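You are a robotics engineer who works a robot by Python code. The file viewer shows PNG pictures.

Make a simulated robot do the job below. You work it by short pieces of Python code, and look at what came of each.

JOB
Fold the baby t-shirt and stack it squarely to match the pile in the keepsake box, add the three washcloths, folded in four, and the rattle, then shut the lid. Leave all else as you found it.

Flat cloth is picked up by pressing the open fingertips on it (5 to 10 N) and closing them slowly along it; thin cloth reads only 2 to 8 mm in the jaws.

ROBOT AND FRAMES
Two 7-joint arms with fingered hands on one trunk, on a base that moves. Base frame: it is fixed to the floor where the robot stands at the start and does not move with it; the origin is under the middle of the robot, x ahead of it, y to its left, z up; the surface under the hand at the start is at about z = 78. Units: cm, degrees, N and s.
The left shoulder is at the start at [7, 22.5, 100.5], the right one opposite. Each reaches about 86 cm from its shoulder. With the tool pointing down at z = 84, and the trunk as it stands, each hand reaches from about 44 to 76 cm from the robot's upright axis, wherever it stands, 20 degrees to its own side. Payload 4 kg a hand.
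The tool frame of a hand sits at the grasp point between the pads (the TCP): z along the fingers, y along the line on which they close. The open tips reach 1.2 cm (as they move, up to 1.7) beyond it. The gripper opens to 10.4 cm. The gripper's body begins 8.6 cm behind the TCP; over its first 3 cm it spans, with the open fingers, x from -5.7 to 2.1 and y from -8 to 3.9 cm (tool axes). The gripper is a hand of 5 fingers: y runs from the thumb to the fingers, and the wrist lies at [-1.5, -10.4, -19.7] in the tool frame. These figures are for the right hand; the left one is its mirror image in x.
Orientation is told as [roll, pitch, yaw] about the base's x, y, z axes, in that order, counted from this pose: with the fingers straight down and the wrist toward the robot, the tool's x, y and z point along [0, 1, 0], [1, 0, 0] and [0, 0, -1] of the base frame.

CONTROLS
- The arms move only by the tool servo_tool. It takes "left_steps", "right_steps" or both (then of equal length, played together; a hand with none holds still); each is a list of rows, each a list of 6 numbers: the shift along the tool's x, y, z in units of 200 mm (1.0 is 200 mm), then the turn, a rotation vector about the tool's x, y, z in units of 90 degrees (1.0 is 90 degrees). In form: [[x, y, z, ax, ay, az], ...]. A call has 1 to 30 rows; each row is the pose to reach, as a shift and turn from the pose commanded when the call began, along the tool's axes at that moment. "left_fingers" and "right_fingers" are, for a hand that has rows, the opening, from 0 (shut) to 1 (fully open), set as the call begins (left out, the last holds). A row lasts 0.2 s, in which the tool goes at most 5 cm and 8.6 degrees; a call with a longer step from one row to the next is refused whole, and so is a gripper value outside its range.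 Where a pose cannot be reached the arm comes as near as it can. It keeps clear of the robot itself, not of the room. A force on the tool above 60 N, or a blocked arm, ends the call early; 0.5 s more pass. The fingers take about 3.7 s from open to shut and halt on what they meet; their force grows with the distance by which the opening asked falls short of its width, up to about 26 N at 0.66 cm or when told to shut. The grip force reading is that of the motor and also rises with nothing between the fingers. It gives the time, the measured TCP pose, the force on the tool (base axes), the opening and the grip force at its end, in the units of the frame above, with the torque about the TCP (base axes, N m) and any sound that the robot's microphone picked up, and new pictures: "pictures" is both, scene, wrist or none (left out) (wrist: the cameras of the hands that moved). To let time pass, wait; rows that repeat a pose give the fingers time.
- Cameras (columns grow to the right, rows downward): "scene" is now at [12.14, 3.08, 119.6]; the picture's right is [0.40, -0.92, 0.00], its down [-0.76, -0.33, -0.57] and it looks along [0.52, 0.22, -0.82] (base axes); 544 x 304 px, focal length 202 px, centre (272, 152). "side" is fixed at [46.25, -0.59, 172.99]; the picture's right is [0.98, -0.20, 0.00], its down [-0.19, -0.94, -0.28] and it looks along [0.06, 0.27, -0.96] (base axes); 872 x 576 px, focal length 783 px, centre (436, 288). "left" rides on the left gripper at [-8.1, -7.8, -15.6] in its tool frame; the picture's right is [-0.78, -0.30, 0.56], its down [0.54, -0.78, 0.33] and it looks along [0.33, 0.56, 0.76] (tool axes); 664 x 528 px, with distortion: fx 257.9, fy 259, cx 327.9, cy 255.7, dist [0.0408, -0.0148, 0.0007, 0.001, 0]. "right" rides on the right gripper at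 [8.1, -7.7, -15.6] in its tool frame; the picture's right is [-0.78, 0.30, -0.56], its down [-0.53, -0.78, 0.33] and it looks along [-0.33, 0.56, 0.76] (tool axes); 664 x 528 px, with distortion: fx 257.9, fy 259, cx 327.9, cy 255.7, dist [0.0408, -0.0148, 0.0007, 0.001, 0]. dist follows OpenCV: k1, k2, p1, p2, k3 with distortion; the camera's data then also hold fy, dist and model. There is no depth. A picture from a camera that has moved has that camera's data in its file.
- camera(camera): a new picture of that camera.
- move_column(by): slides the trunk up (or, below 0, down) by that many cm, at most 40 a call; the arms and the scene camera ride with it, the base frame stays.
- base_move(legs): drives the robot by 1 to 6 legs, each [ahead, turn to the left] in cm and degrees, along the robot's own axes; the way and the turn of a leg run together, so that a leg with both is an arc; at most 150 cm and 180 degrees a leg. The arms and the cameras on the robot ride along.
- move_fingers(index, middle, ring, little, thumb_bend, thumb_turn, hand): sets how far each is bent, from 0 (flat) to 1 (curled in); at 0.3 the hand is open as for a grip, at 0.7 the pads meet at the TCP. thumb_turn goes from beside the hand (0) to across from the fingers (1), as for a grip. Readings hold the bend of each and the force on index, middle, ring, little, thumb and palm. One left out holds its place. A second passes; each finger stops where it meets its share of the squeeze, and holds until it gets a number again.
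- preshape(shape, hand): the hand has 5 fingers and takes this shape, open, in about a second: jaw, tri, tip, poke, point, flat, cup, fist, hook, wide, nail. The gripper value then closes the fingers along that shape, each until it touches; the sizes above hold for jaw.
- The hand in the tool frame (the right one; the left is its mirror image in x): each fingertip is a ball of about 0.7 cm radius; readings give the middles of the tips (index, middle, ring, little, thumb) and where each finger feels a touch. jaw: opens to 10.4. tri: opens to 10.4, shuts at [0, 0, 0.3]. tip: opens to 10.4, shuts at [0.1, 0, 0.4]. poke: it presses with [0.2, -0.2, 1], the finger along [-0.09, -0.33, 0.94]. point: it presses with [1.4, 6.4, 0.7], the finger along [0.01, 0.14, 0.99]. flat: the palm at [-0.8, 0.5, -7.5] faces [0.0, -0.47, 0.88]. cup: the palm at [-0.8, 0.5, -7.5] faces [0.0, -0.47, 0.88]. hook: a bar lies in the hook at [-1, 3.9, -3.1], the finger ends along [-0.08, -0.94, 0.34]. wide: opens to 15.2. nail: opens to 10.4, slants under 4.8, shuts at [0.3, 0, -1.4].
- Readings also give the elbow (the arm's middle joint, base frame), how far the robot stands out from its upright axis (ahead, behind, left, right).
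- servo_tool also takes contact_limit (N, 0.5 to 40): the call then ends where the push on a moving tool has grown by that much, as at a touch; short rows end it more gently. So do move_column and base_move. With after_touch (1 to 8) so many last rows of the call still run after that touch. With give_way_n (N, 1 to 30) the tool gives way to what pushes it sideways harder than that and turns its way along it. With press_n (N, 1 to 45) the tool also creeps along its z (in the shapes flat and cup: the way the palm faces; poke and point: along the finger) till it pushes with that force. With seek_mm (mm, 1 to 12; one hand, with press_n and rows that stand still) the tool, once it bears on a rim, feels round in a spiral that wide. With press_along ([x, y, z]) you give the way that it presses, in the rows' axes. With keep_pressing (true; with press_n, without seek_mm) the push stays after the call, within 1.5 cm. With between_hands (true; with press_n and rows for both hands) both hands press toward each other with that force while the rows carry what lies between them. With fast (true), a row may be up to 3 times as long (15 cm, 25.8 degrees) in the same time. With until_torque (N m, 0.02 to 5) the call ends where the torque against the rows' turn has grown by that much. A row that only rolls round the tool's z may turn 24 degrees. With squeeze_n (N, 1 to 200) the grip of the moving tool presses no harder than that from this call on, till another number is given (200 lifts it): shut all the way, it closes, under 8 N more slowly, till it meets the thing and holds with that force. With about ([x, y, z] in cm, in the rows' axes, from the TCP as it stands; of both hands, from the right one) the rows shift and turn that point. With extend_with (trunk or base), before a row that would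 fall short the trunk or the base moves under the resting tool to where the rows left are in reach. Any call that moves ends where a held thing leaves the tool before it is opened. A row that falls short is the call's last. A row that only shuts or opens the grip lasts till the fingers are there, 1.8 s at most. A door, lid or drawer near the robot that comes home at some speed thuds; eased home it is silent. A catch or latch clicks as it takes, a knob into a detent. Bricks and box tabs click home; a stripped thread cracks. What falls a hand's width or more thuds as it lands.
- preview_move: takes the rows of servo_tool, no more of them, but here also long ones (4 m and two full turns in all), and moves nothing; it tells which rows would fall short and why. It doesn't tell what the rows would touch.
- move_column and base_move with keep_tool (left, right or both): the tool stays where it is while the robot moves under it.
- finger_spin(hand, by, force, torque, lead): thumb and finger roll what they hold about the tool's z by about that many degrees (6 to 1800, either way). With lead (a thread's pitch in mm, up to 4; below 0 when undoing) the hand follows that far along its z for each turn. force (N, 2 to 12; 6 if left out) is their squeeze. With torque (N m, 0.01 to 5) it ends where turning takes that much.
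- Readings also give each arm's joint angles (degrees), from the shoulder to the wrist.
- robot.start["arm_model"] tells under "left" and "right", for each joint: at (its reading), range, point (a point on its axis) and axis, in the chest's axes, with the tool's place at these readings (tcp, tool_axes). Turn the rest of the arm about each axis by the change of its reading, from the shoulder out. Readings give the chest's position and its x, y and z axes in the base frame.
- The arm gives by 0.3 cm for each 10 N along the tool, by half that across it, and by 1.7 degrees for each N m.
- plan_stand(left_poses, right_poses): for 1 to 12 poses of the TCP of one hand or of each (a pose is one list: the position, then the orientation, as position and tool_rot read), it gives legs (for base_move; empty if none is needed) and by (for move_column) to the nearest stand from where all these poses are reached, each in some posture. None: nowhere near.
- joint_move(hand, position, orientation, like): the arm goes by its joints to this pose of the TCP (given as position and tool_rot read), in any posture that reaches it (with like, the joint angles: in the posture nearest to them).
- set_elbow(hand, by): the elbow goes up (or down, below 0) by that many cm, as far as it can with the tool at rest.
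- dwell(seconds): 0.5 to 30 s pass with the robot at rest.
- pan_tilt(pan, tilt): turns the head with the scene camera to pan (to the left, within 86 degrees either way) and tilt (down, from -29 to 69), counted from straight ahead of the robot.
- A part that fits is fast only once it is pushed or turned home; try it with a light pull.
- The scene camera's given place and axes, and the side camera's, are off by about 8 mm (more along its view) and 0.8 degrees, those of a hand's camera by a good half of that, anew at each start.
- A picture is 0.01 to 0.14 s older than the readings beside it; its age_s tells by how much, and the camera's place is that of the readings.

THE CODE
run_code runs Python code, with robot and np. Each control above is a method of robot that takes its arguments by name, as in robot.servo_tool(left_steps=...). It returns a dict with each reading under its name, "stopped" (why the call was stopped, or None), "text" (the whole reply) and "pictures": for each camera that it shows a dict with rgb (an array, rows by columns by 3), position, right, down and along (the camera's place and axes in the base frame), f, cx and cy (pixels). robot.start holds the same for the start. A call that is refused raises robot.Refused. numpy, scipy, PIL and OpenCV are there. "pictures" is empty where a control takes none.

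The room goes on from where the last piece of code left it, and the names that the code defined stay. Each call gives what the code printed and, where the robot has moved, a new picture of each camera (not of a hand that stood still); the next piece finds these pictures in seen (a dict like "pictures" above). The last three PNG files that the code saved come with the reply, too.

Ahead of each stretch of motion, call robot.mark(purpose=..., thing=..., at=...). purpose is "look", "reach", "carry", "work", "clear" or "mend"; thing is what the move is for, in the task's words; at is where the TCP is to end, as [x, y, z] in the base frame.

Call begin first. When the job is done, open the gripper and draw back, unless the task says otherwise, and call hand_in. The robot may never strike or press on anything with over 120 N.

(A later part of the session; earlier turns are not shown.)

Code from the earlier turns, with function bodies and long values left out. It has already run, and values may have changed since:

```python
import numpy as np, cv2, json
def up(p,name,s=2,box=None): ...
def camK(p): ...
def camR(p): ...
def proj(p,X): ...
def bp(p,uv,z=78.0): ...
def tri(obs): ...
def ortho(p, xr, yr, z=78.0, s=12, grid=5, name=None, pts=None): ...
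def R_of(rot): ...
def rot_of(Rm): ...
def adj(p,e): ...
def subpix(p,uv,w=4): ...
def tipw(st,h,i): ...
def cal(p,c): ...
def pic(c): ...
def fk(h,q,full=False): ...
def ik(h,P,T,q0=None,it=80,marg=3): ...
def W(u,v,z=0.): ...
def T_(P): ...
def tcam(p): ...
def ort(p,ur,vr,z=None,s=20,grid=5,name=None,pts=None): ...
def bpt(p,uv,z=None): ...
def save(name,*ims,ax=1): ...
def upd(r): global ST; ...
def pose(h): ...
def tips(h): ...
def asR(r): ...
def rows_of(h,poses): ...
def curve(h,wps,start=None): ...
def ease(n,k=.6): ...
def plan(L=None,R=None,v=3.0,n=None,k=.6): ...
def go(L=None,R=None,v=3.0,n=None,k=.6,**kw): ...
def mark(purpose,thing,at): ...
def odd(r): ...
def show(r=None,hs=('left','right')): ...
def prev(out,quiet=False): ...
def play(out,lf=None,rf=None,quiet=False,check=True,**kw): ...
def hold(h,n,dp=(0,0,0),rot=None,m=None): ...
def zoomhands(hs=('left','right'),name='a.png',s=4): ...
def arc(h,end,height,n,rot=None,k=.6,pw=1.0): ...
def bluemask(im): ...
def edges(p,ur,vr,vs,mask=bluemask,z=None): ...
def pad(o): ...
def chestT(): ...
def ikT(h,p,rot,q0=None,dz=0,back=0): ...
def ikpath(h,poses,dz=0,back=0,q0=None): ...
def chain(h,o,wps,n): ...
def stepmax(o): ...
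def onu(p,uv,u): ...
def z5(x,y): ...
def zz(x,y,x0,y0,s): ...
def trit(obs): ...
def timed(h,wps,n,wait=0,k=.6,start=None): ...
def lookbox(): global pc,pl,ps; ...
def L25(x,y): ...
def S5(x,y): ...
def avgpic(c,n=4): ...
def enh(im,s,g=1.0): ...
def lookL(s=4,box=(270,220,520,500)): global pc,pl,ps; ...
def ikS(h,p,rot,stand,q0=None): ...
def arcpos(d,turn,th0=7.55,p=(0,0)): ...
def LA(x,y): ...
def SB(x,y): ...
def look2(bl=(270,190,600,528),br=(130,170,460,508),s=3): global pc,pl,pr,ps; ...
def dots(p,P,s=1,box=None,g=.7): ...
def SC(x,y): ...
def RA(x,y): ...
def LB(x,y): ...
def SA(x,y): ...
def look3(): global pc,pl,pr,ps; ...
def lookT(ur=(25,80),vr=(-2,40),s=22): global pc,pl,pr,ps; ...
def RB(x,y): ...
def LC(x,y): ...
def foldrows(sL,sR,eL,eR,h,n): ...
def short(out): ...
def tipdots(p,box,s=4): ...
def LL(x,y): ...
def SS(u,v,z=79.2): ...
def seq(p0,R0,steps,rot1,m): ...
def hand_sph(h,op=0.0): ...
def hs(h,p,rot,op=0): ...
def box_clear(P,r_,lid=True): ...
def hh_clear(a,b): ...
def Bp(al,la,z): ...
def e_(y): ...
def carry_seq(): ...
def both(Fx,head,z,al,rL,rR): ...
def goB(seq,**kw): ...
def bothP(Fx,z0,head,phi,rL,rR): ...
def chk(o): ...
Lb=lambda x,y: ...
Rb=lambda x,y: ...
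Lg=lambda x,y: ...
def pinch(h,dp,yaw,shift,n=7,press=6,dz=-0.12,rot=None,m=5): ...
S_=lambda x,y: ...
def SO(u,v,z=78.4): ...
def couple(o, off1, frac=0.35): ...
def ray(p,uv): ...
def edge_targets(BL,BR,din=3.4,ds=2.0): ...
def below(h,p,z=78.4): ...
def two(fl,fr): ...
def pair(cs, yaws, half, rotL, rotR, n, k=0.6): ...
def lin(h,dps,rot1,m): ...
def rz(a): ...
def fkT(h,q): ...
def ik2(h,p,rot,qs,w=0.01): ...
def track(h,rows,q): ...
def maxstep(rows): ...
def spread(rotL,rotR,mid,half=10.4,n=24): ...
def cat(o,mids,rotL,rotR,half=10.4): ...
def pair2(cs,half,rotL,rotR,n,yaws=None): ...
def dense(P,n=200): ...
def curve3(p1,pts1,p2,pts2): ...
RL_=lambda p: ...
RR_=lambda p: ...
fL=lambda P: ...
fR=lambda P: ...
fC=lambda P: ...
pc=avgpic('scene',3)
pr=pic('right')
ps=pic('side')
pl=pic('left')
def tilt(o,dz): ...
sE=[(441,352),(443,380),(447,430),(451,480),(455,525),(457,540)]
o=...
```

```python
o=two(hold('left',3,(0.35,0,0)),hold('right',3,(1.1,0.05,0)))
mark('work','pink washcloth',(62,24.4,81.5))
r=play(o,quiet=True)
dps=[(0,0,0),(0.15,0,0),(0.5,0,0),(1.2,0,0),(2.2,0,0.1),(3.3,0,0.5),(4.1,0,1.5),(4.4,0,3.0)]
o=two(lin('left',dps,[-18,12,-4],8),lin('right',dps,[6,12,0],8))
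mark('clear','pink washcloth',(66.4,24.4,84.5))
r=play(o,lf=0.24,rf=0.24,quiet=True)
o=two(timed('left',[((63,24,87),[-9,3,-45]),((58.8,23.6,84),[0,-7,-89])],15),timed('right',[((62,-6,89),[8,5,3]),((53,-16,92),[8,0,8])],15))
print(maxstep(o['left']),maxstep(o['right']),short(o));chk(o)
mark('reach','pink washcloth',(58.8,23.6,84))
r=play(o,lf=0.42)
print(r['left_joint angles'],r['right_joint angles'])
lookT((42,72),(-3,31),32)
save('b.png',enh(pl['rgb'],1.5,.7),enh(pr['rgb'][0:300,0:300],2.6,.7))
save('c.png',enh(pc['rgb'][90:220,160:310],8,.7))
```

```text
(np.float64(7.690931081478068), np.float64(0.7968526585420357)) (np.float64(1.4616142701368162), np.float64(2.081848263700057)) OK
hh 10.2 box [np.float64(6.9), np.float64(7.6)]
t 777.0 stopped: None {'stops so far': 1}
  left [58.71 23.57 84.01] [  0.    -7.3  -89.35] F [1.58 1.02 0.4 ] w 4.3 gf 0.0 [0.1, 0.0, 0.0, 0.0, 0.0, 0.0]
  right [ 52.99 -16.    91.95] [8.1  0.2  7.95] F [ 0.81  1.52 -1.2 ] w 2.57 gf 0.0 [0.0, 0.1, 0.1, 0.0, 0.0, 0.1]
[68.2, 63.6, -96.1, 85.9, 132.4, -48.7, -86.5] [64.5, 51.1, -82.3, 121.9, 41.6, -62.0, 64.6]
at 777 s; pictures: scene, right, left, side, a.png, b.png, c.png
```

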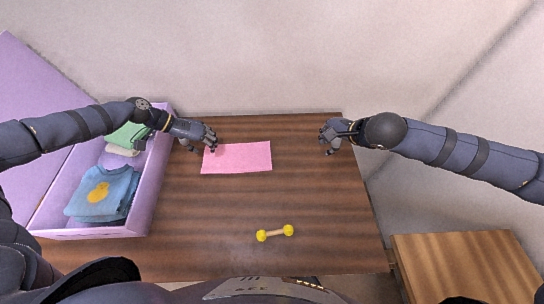

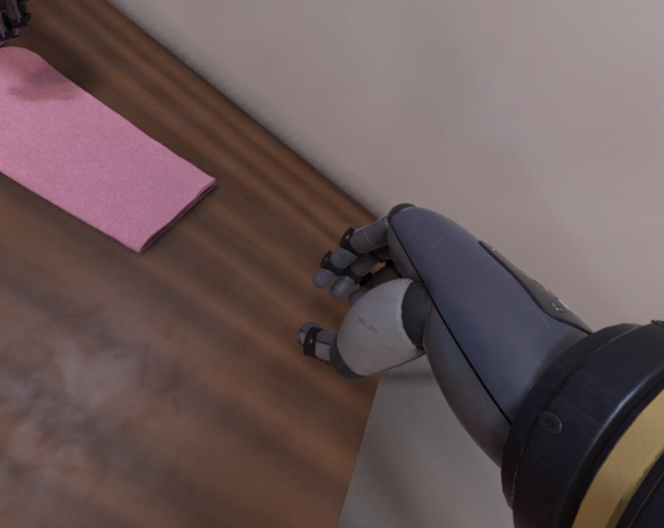

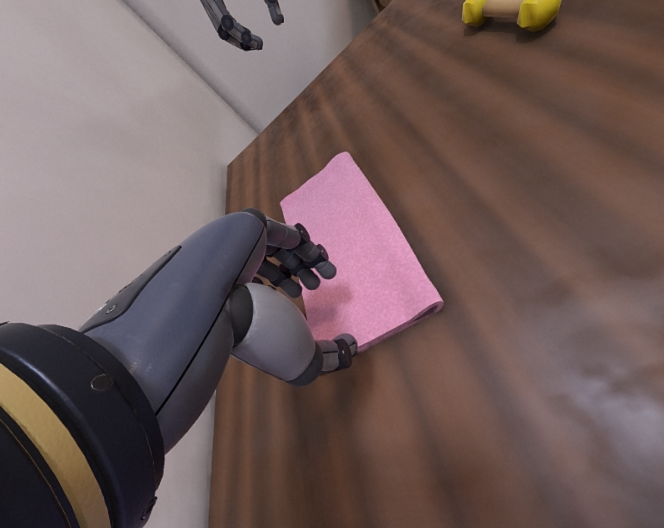

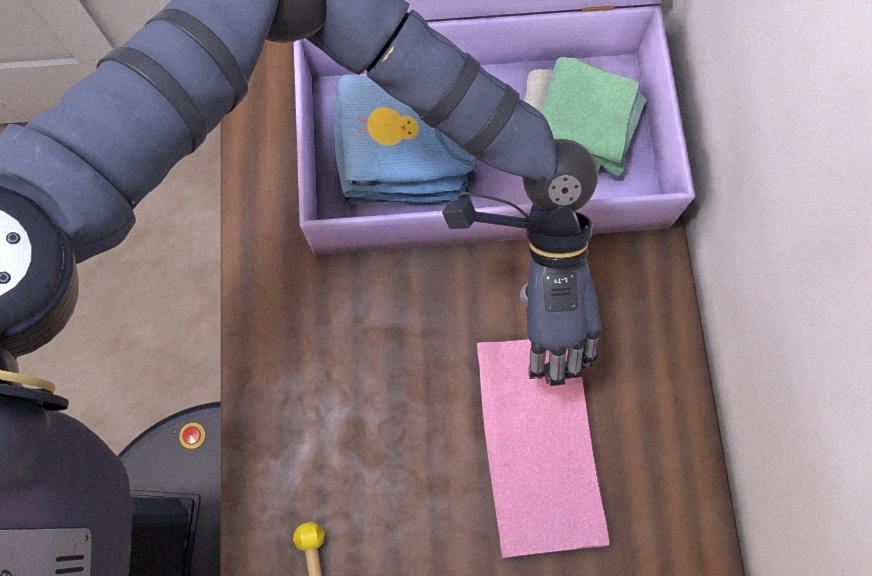

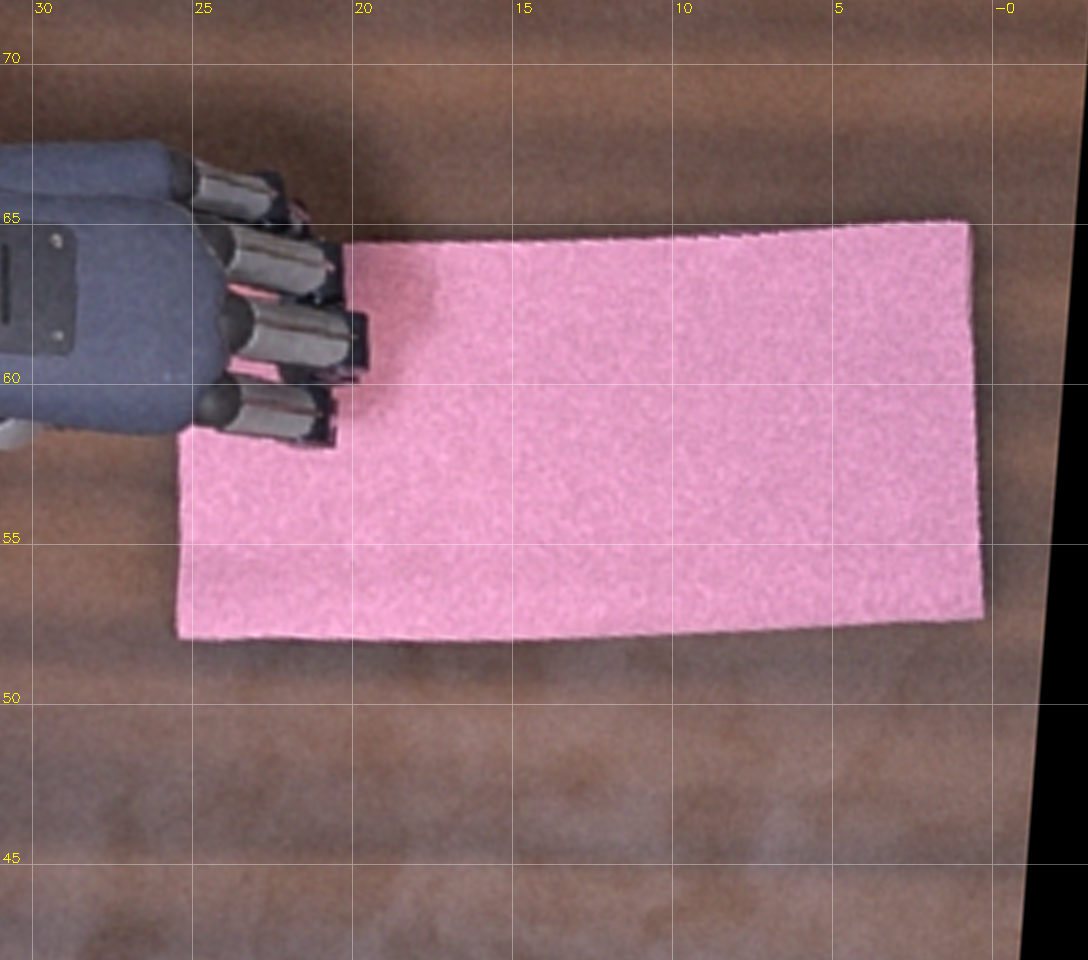

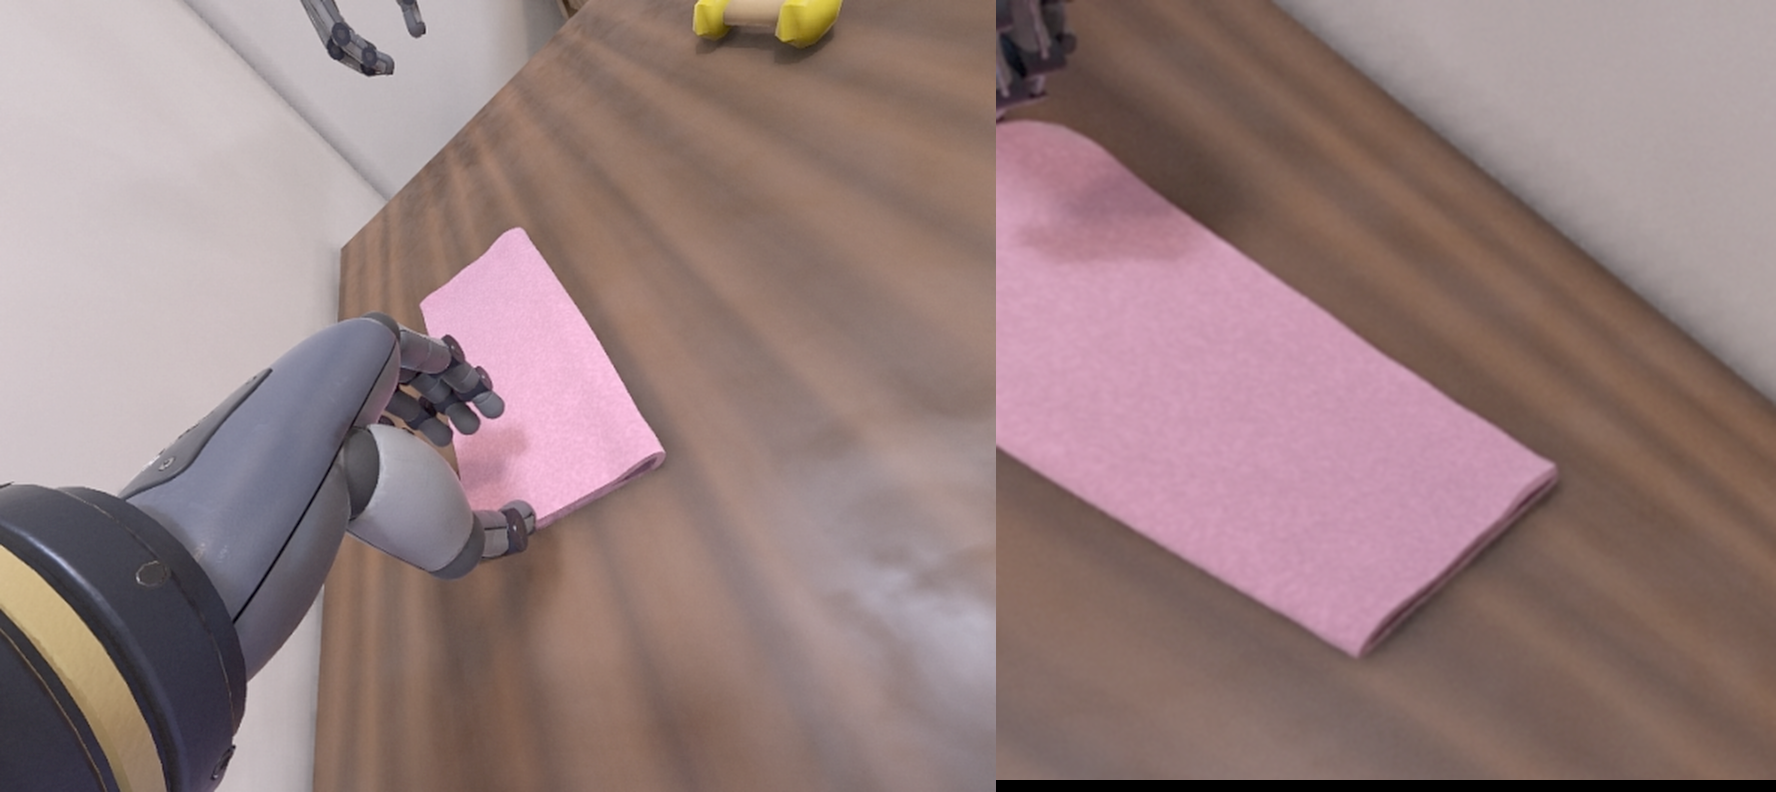

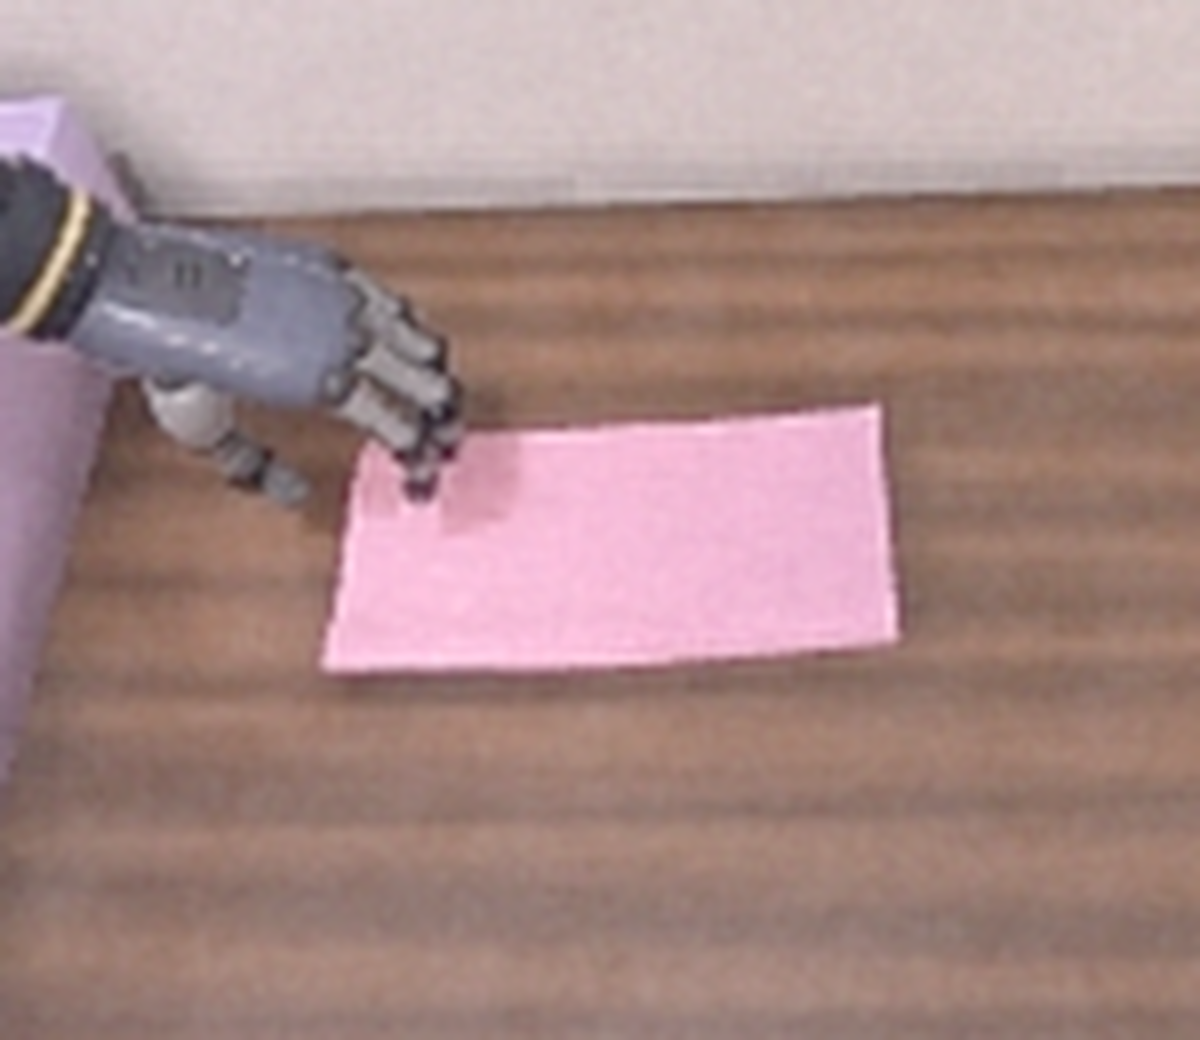

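```python
pr=avgpic('right',4);pc=avgpic('scene',6)
save('a.png',dots(pr,[(63.85,25.55,78.4),(64.4,22,78.7)],9,(0,10,110,110),.6),dots(pc,[(63.85,25.55,78.4)],18,(185,125,235,175)))
```

```text
at 777 s; pictures: a.png
```

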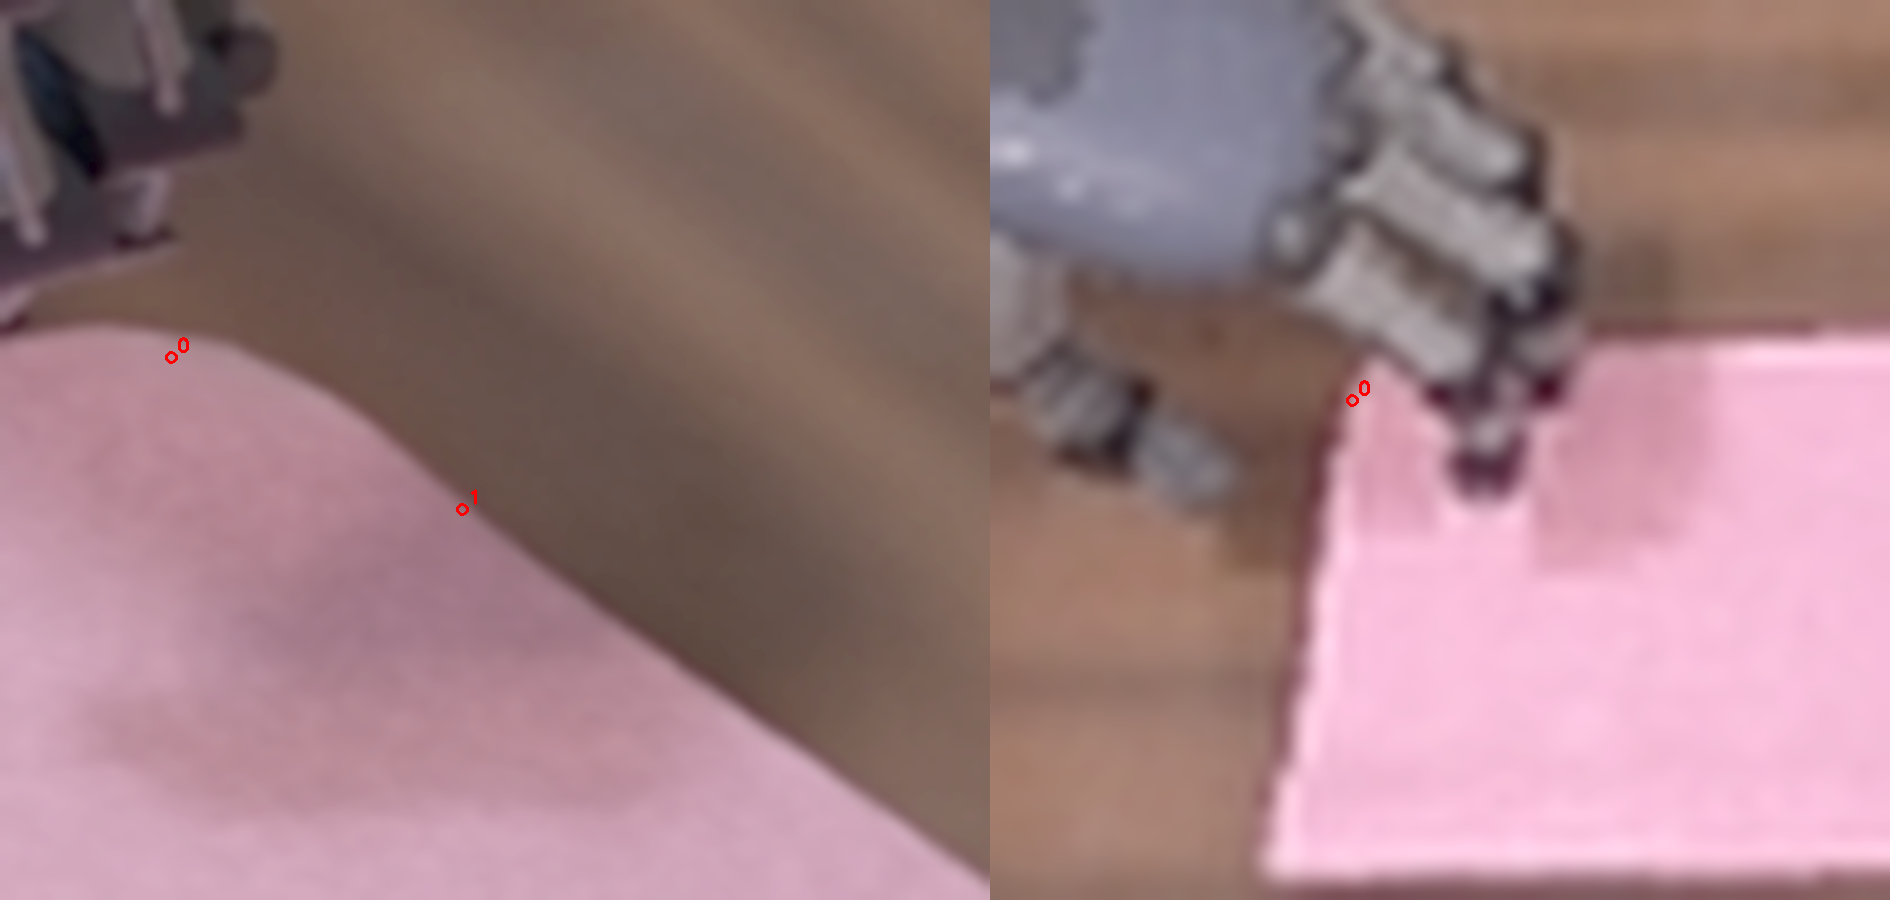

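```python
mark('reach','pink washcloth',(58.9,23.4,79.5))
r=play({'left':timed('left',[((58.9,23.4,80),[0,-7,-90])],5)},quiet=True)
r=play({'left':hold('left',5)},press_n=9)
r=play({'left':hold('left',11,(0,-1.4,-0.15),rot=[0,-9,-90],m=8)},lf=0)
lookT((42,72),(-3,31),32);pl=avgpic('left',2)
save('c.png',enh(pl['rgb'][260:400,270:450],8,.7))
```

```text
t 779.9 stopped: None {'stops so far': 1}
  left [59.   23.33 79.54] [ -0.    -6.4  -89.65] F [-0.05  3.42 10.6 ] w 4.22 gf 0.0 [0.0, 0.0, 0.0, 0.0, 9.8, 0.0]
t 782.5 stopped: None {'stops so far': 1}
  left [59.15 21.86 79.52] [  0.5   -9.3  -89.85] F [ 1.65  2.03 10.2 ] w 0.0 gf 25.9 [0.0, 0.0, 0.0, 0.0, 0.0, 0.1]
at 783 s; pictures: scene, left, side, a.png, c.png
```

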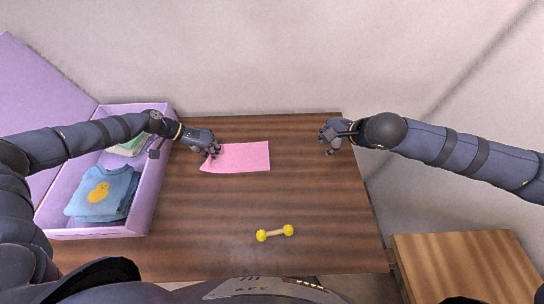

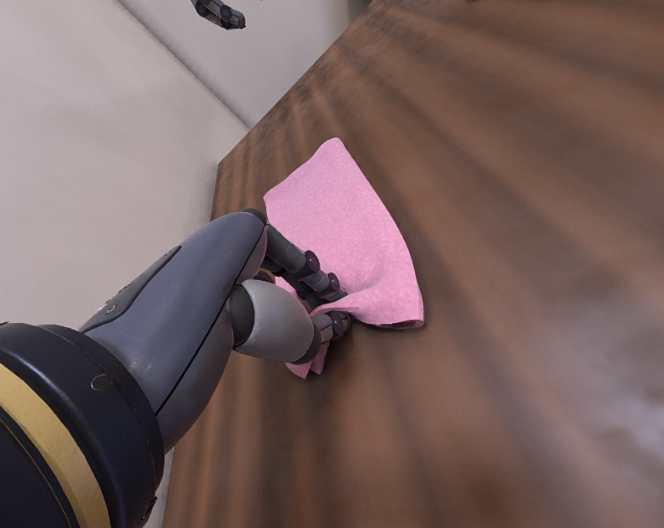

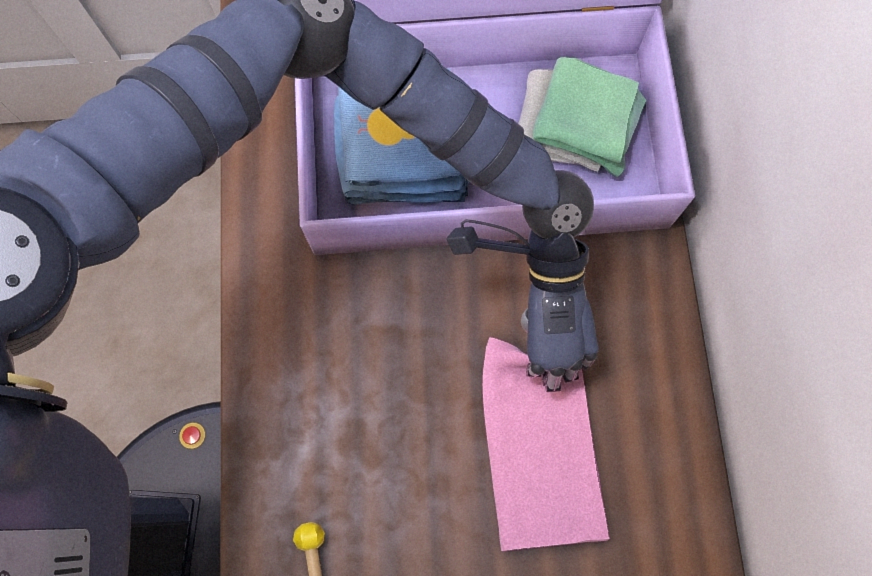

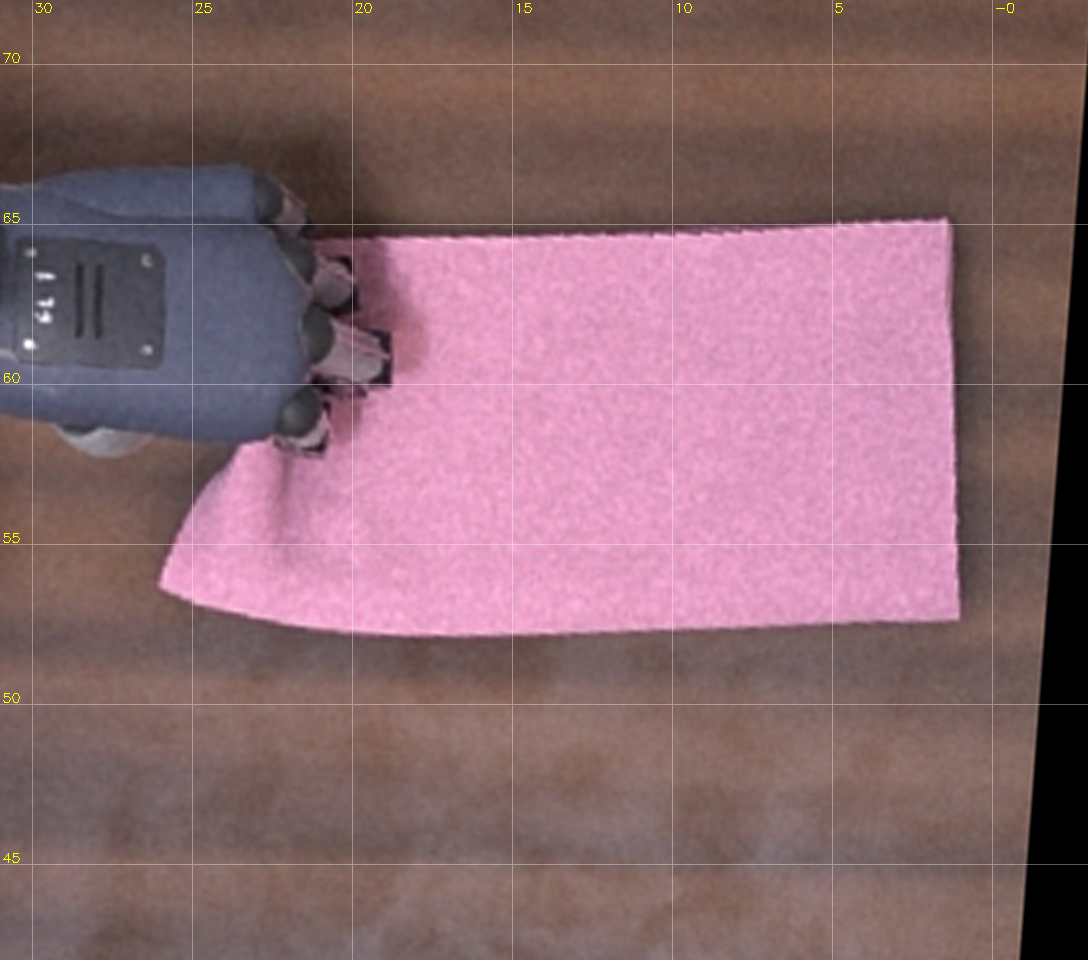

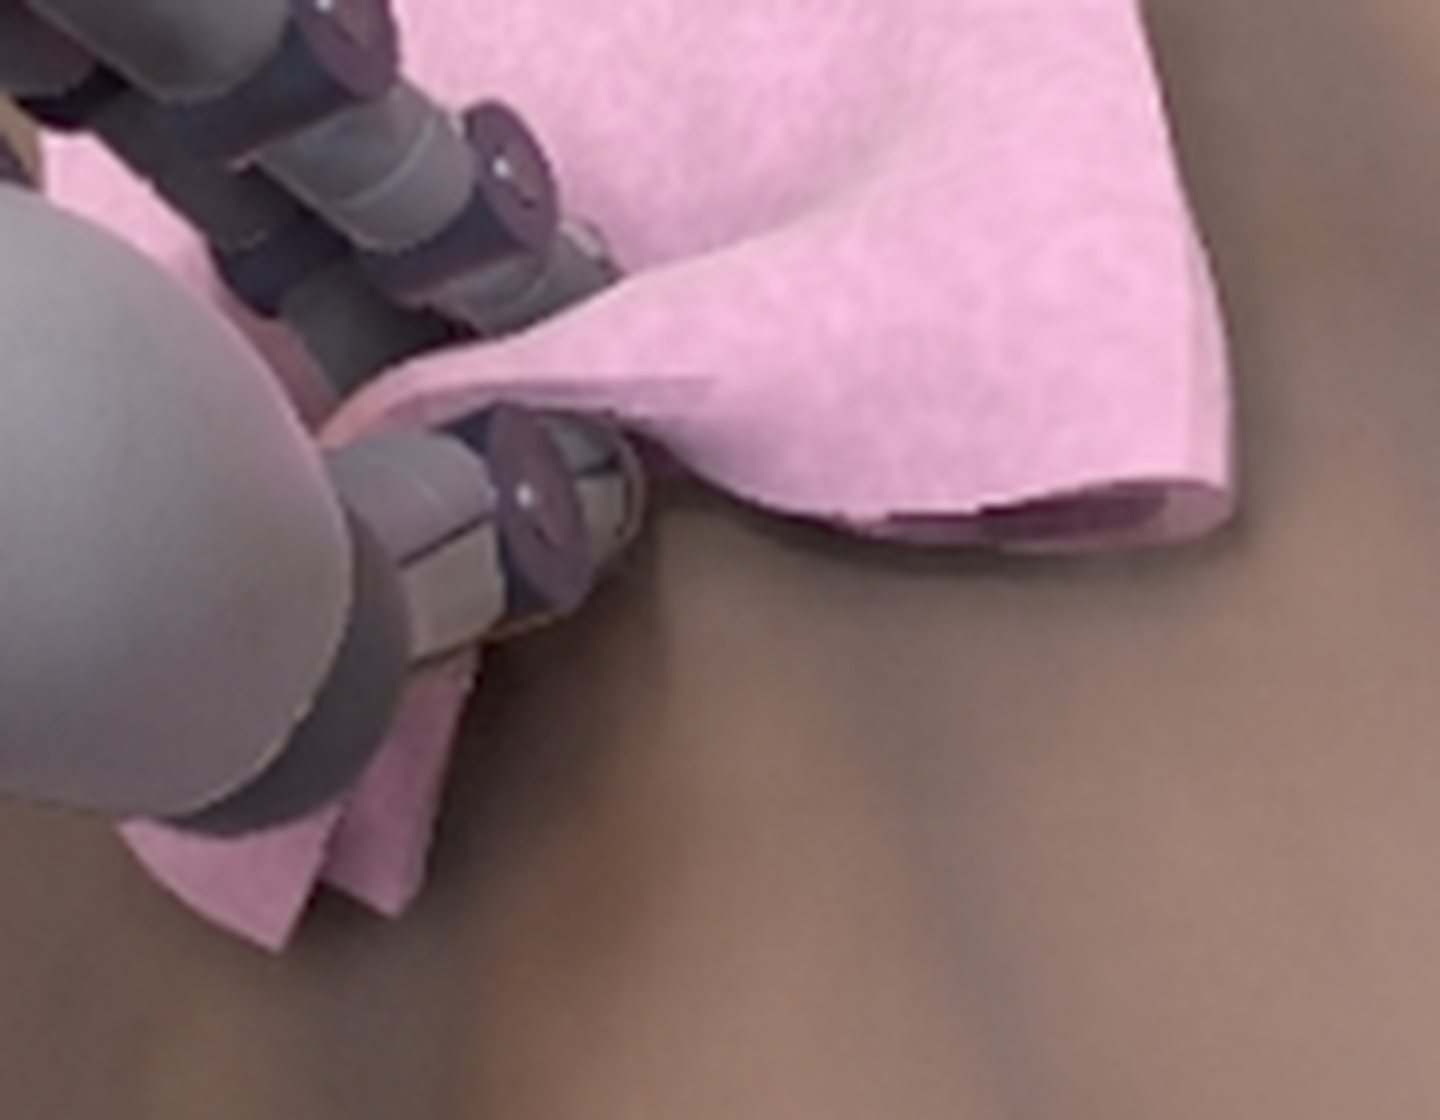

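```python
import inspect
lookT((40,75),(-5,35),20)
print(pose('left'),pose('right'))
```

```text
(array([59.15, 21.86, 79.52]), array([[ 1.  ,  0.  ,  0.01],
       [ 0.  , -0.99, -0.16],
       [ 0.01,  0.16, -0.99]])) (array([ 52.89, -16.05,  92.  ]), array([[-0.14,  0.99, -0.02],
       [ 0.98,  0.14,  0.14],
       [ 0.14, -0.  , -0.99]]))
at 783 s; pictures: a.png
```

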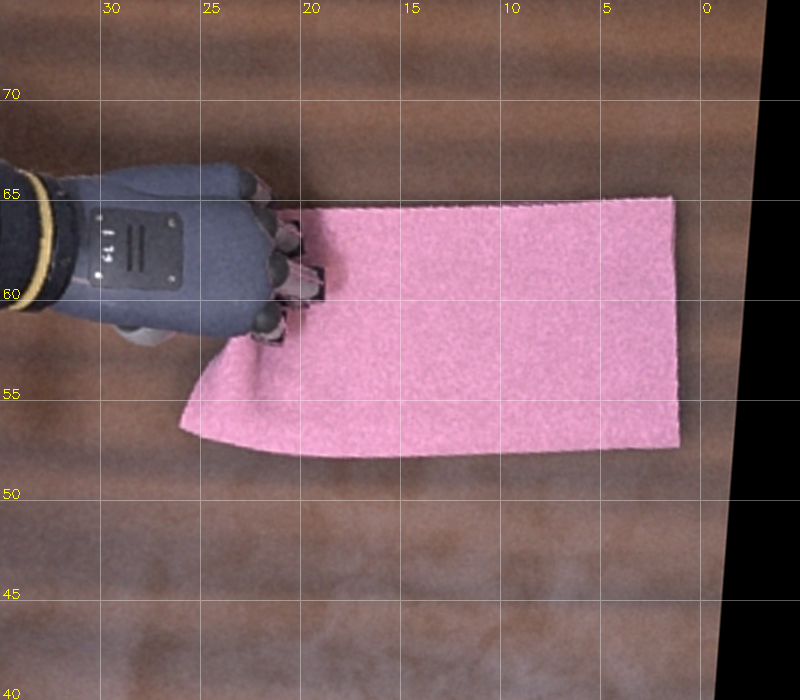

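```python
L=timed('left',[((59.2,20.6,83.2),[0,-5,-90]),((59.3,17.6,86.6),[0,4,-89]),((59.4,13.7,88),[0,14,-89]),((59.4,10.4,85.9),[0,26,-89]),((59.5,7.5,83.8),[0,36,-89]),((59.5,4.9,82.2),[0,43,-89])],20)
o=two(L,hold('right',20)); print(maxstep(L),short({'left':L})); chk(o)
save('b.png',enh(pl['rgb'],1.3,.8),enh(pr['rgb'],1.3,.8))
```

```text
(np.float64(3.5751087696601256), np.float64(1.6066379858464497)) OK
hh 10.3 box [np.float64(6.1), np.float64(22.2)]
at 783 s; pictures: scene, side, b.png
```

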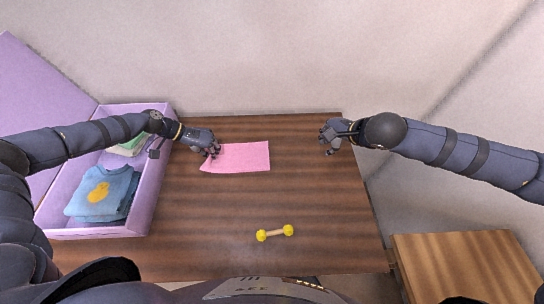

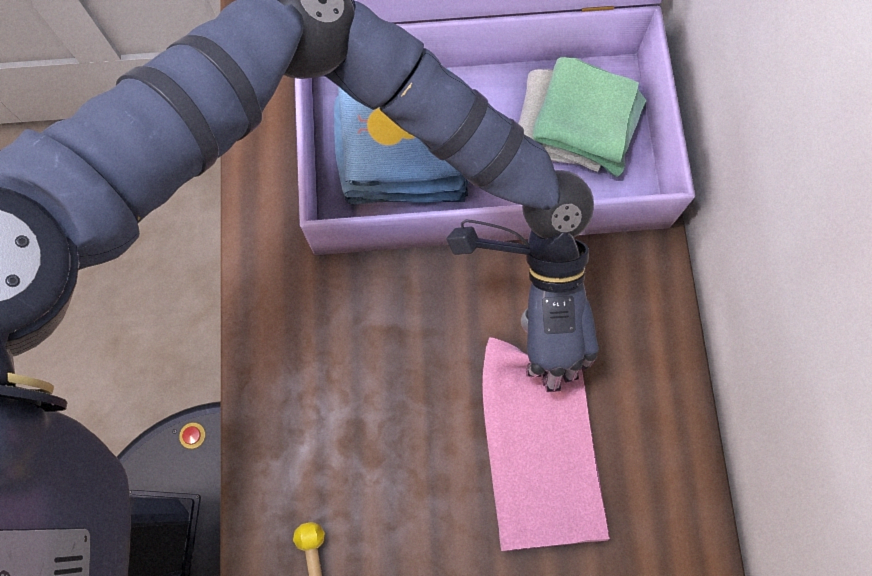

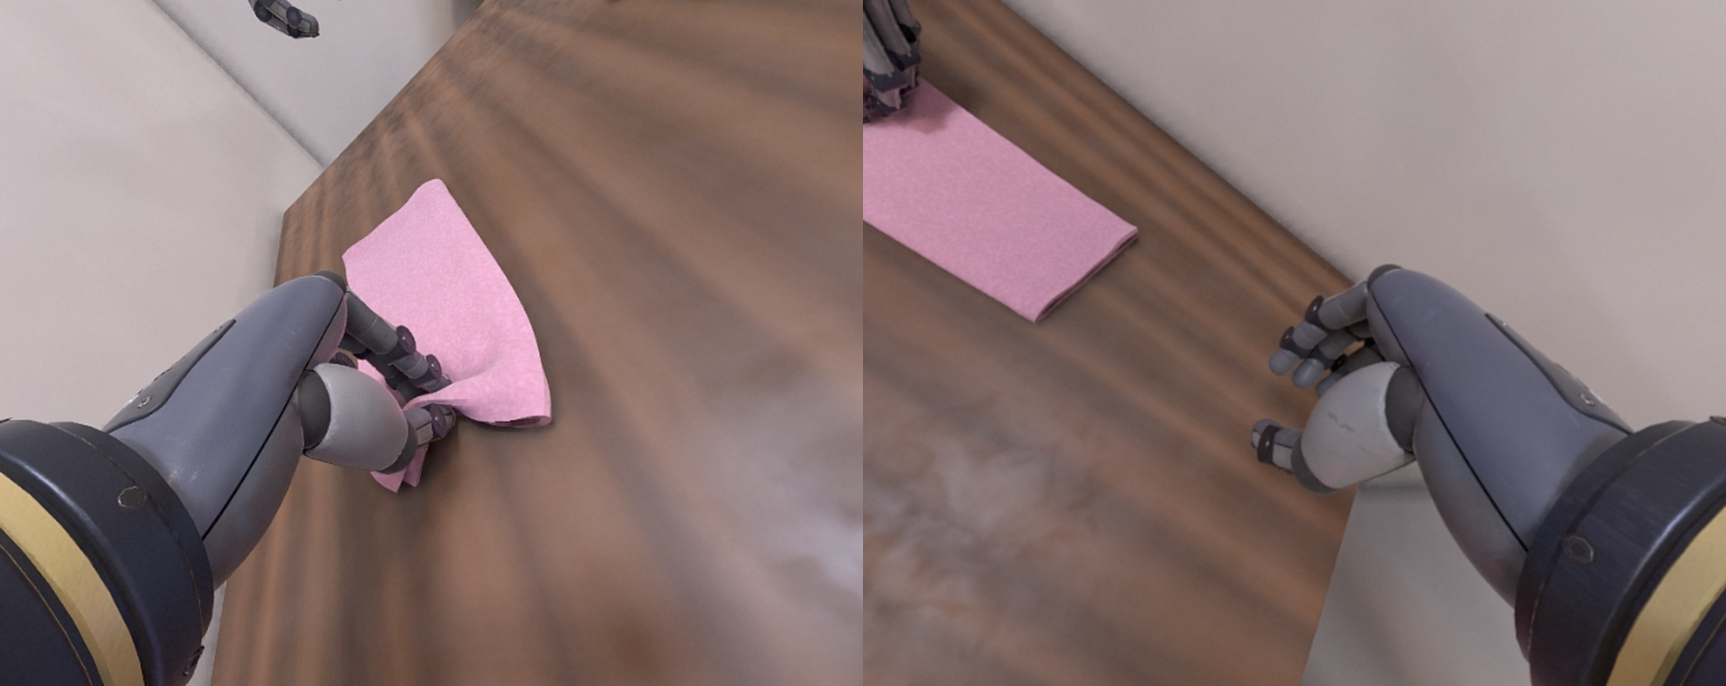

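```python
mark('work','pink washcloth',(59.5,4.9,82.2))
r=play({'left':L})
lookT((45,72),(-5,25),26); save('b.png',enh(pl['rgb'],1.3,.8),enh(pr['rgb'],1.3,.8))
```

```text
t 787.0 stopped: None {'stops so far': 1}
  left [59.22  4.89 81.65] [ -0.4   43.   -89.45] F [3.6  6.33 1.6 ] w 0.0 gf 25.8 [0.0, 0.0, 0.0, 0.0, 0.1, 0.1]
at 787 s; pictures: scene, left, side, a.png, b.png
```

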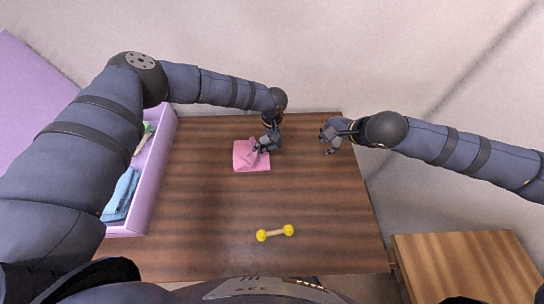

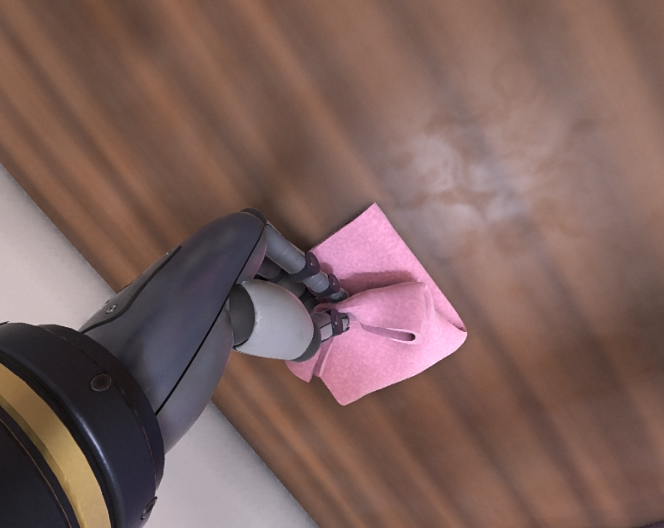

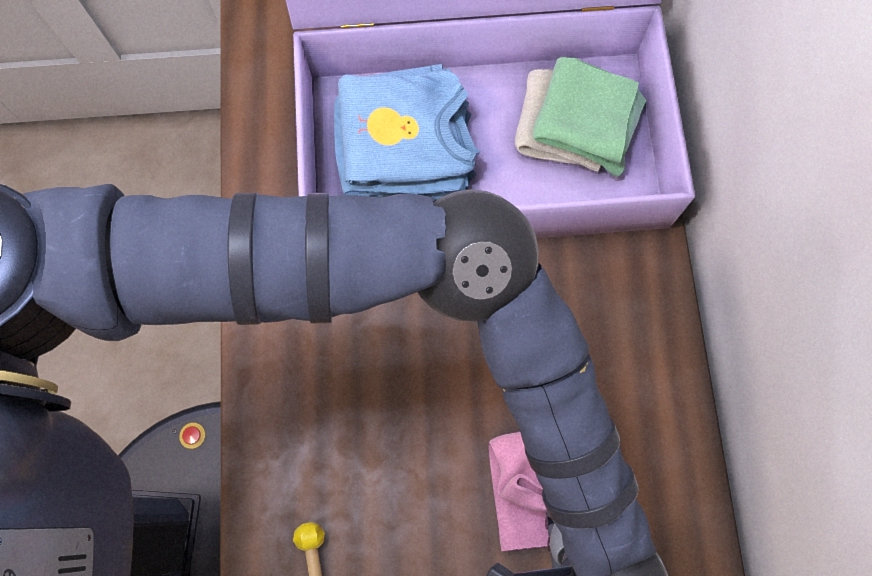

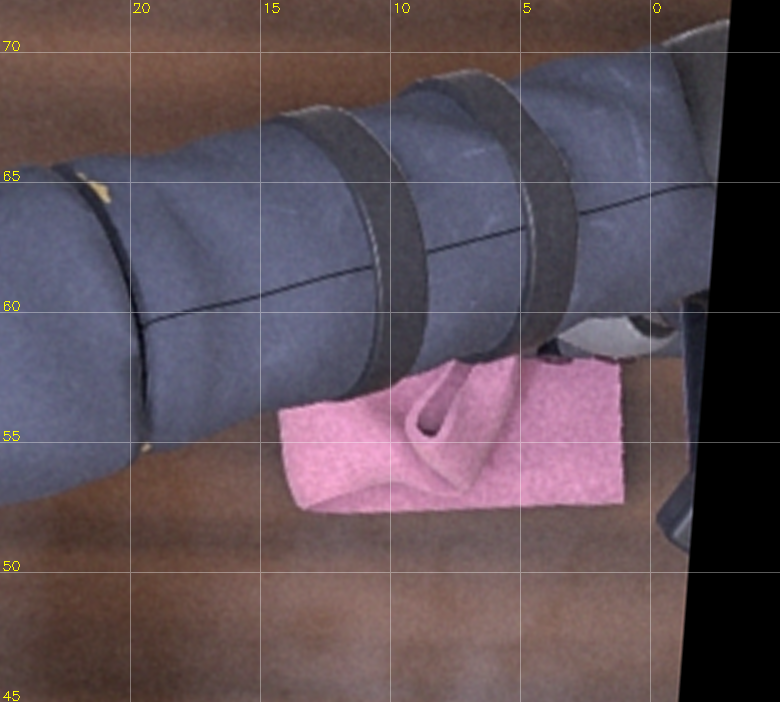

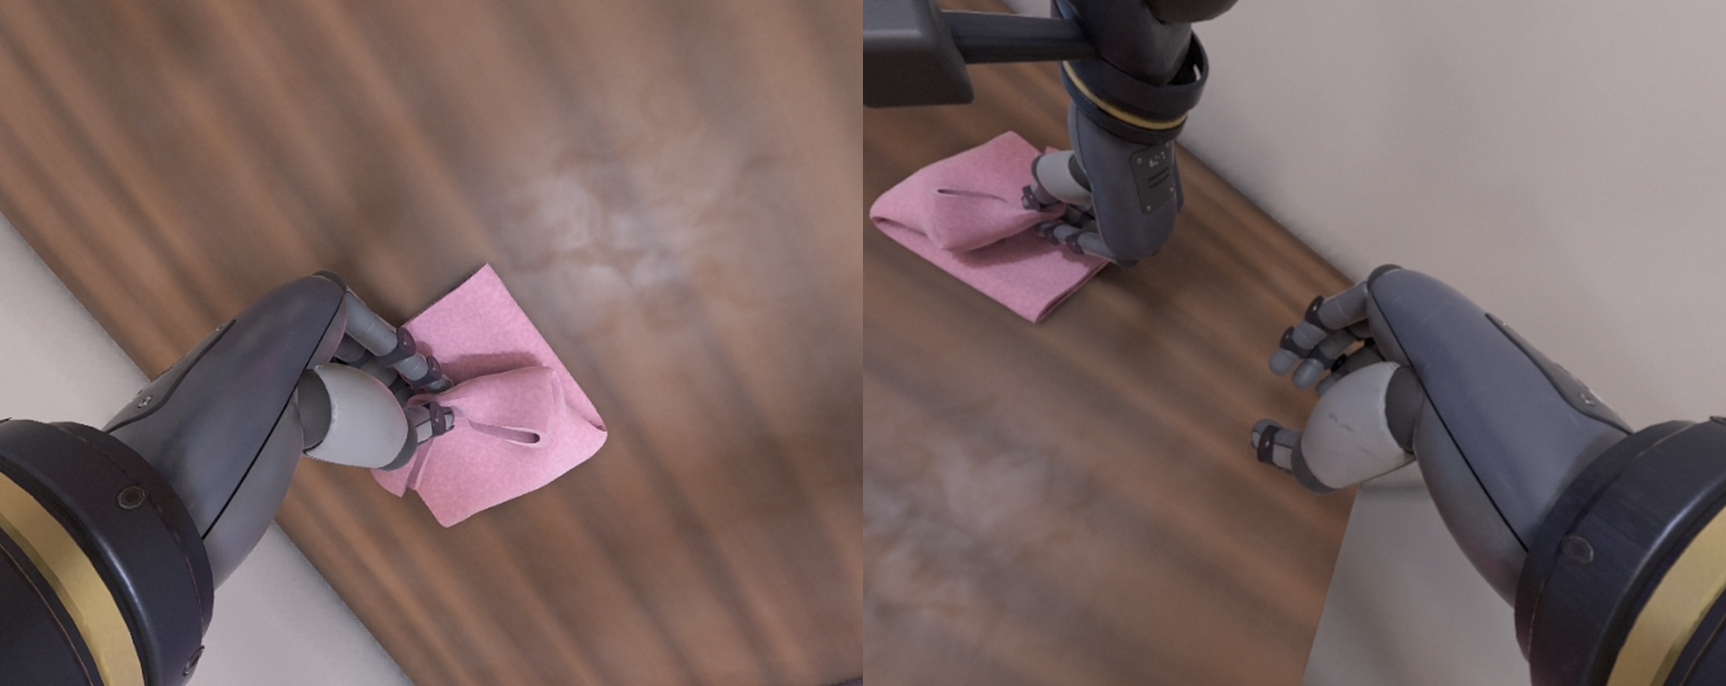

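```python
p0,R0=pose('left')
A=lin('left',[(0.05,-.4,-.02),(0.1,-.75,-.05)],[0,44,-89],2)
pA=A[-1][0]
B=seq(pA,A[-1][1],[(0,0,0),(0,-.1,0),(0,-.4,-.1),(0,-1,-.25),(0,-1.9,-.45),(0,-3,-.65),(0,-4.2,-.8),(0,-5.4,-.9),(0,-6.4,-.6),(0,-7,.6),(0,-7.1,2.5),(0,-6.8,4.5)],[0,6,-89],9)
o=two(A+B,hold('right',14)); print(maxstep(A+B),short({'left':A+B})); chk(o)
print([ (np.round(b[0],1).tolist(),rot_of(b[1]).round().tolist()) for b in B])
```

```text
(np.float64(4.222222222222233), np.float64(2.0223748416156684)) OK
hh 7.1 box [np.float64(14.6), np.float64(22.1)]
[([59.3, 4.1, 81.6], [0.0, 40.0, -89.0]), ([59.3, 4.0, 81.6], [0.0, 36.0, -89.0]), ([59.3, 3.7, 81.5], [-0.0, 31.0, -89.0]), ([59.3, 3.1, 81.4], [0.0, 27.0, -89.0]), ([59.3, 2.2, 81.2], [0.0, 23.0, -89.0]), ([59.3, 1.1, 81.0], [0.0, 19.0, -89.0]), ([59.3, -0.1, 80.8], [0.0, 14.0, -89.0]), ([59.3, -1.3, 80.7], [0.0, 10.0, -89.0]), ([59.3, -2.3, 81.0], [0.0, 6.0, -89.0]), ([59.3, -2.9, 82.2], [0.0, 6.0, -89.0]), ([59.3, -3.0, 84.1], [0.0, 6.0, -89.0]), ([59.3, -2.7, 86.1], [0.0, 6.0, -89.0])]
at 787 s; pictures: scene, side
```

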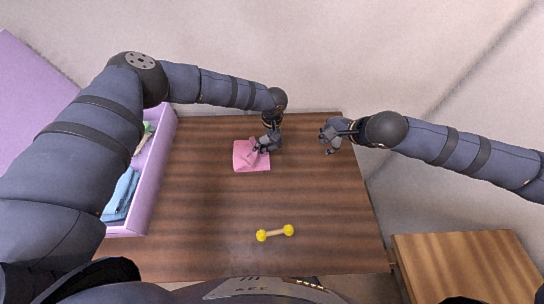

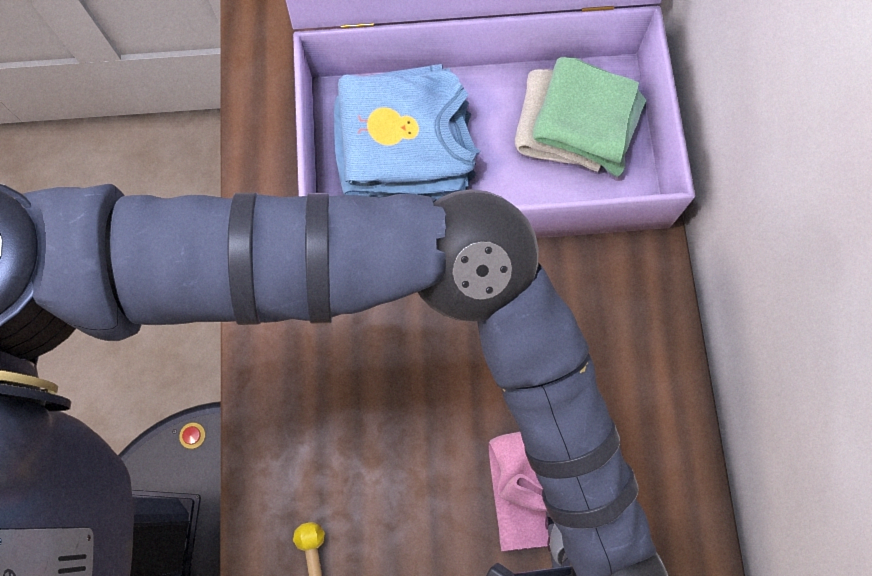

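```python
mark('work','pink washcloth',A[-1][0])
r=play({'left':A},quiet=True)
mark('clear','pink washcloth',B[-1][0])
r=play({'left':B},lf=0.2,check=False)
lookT((45,72),(-5,25),26); save('b.png',enh(pl['rgb'],1.3,.8),enh(pr['rgb'],1.3,.8))
```

```text
t 790.9 stopped: None {'stops so far': 1}
  left [59.29 -2.59 86.13] [ -0.1    6.1  -89.05] F [ 1.61  1.53 -0.5 ] w 1.89 gf 0.1 [0.1, 0.0, 0.1, 0.0, 0.1, 0.0]
at 791 s; pictures: scene, left, side, a.png, b.png
```

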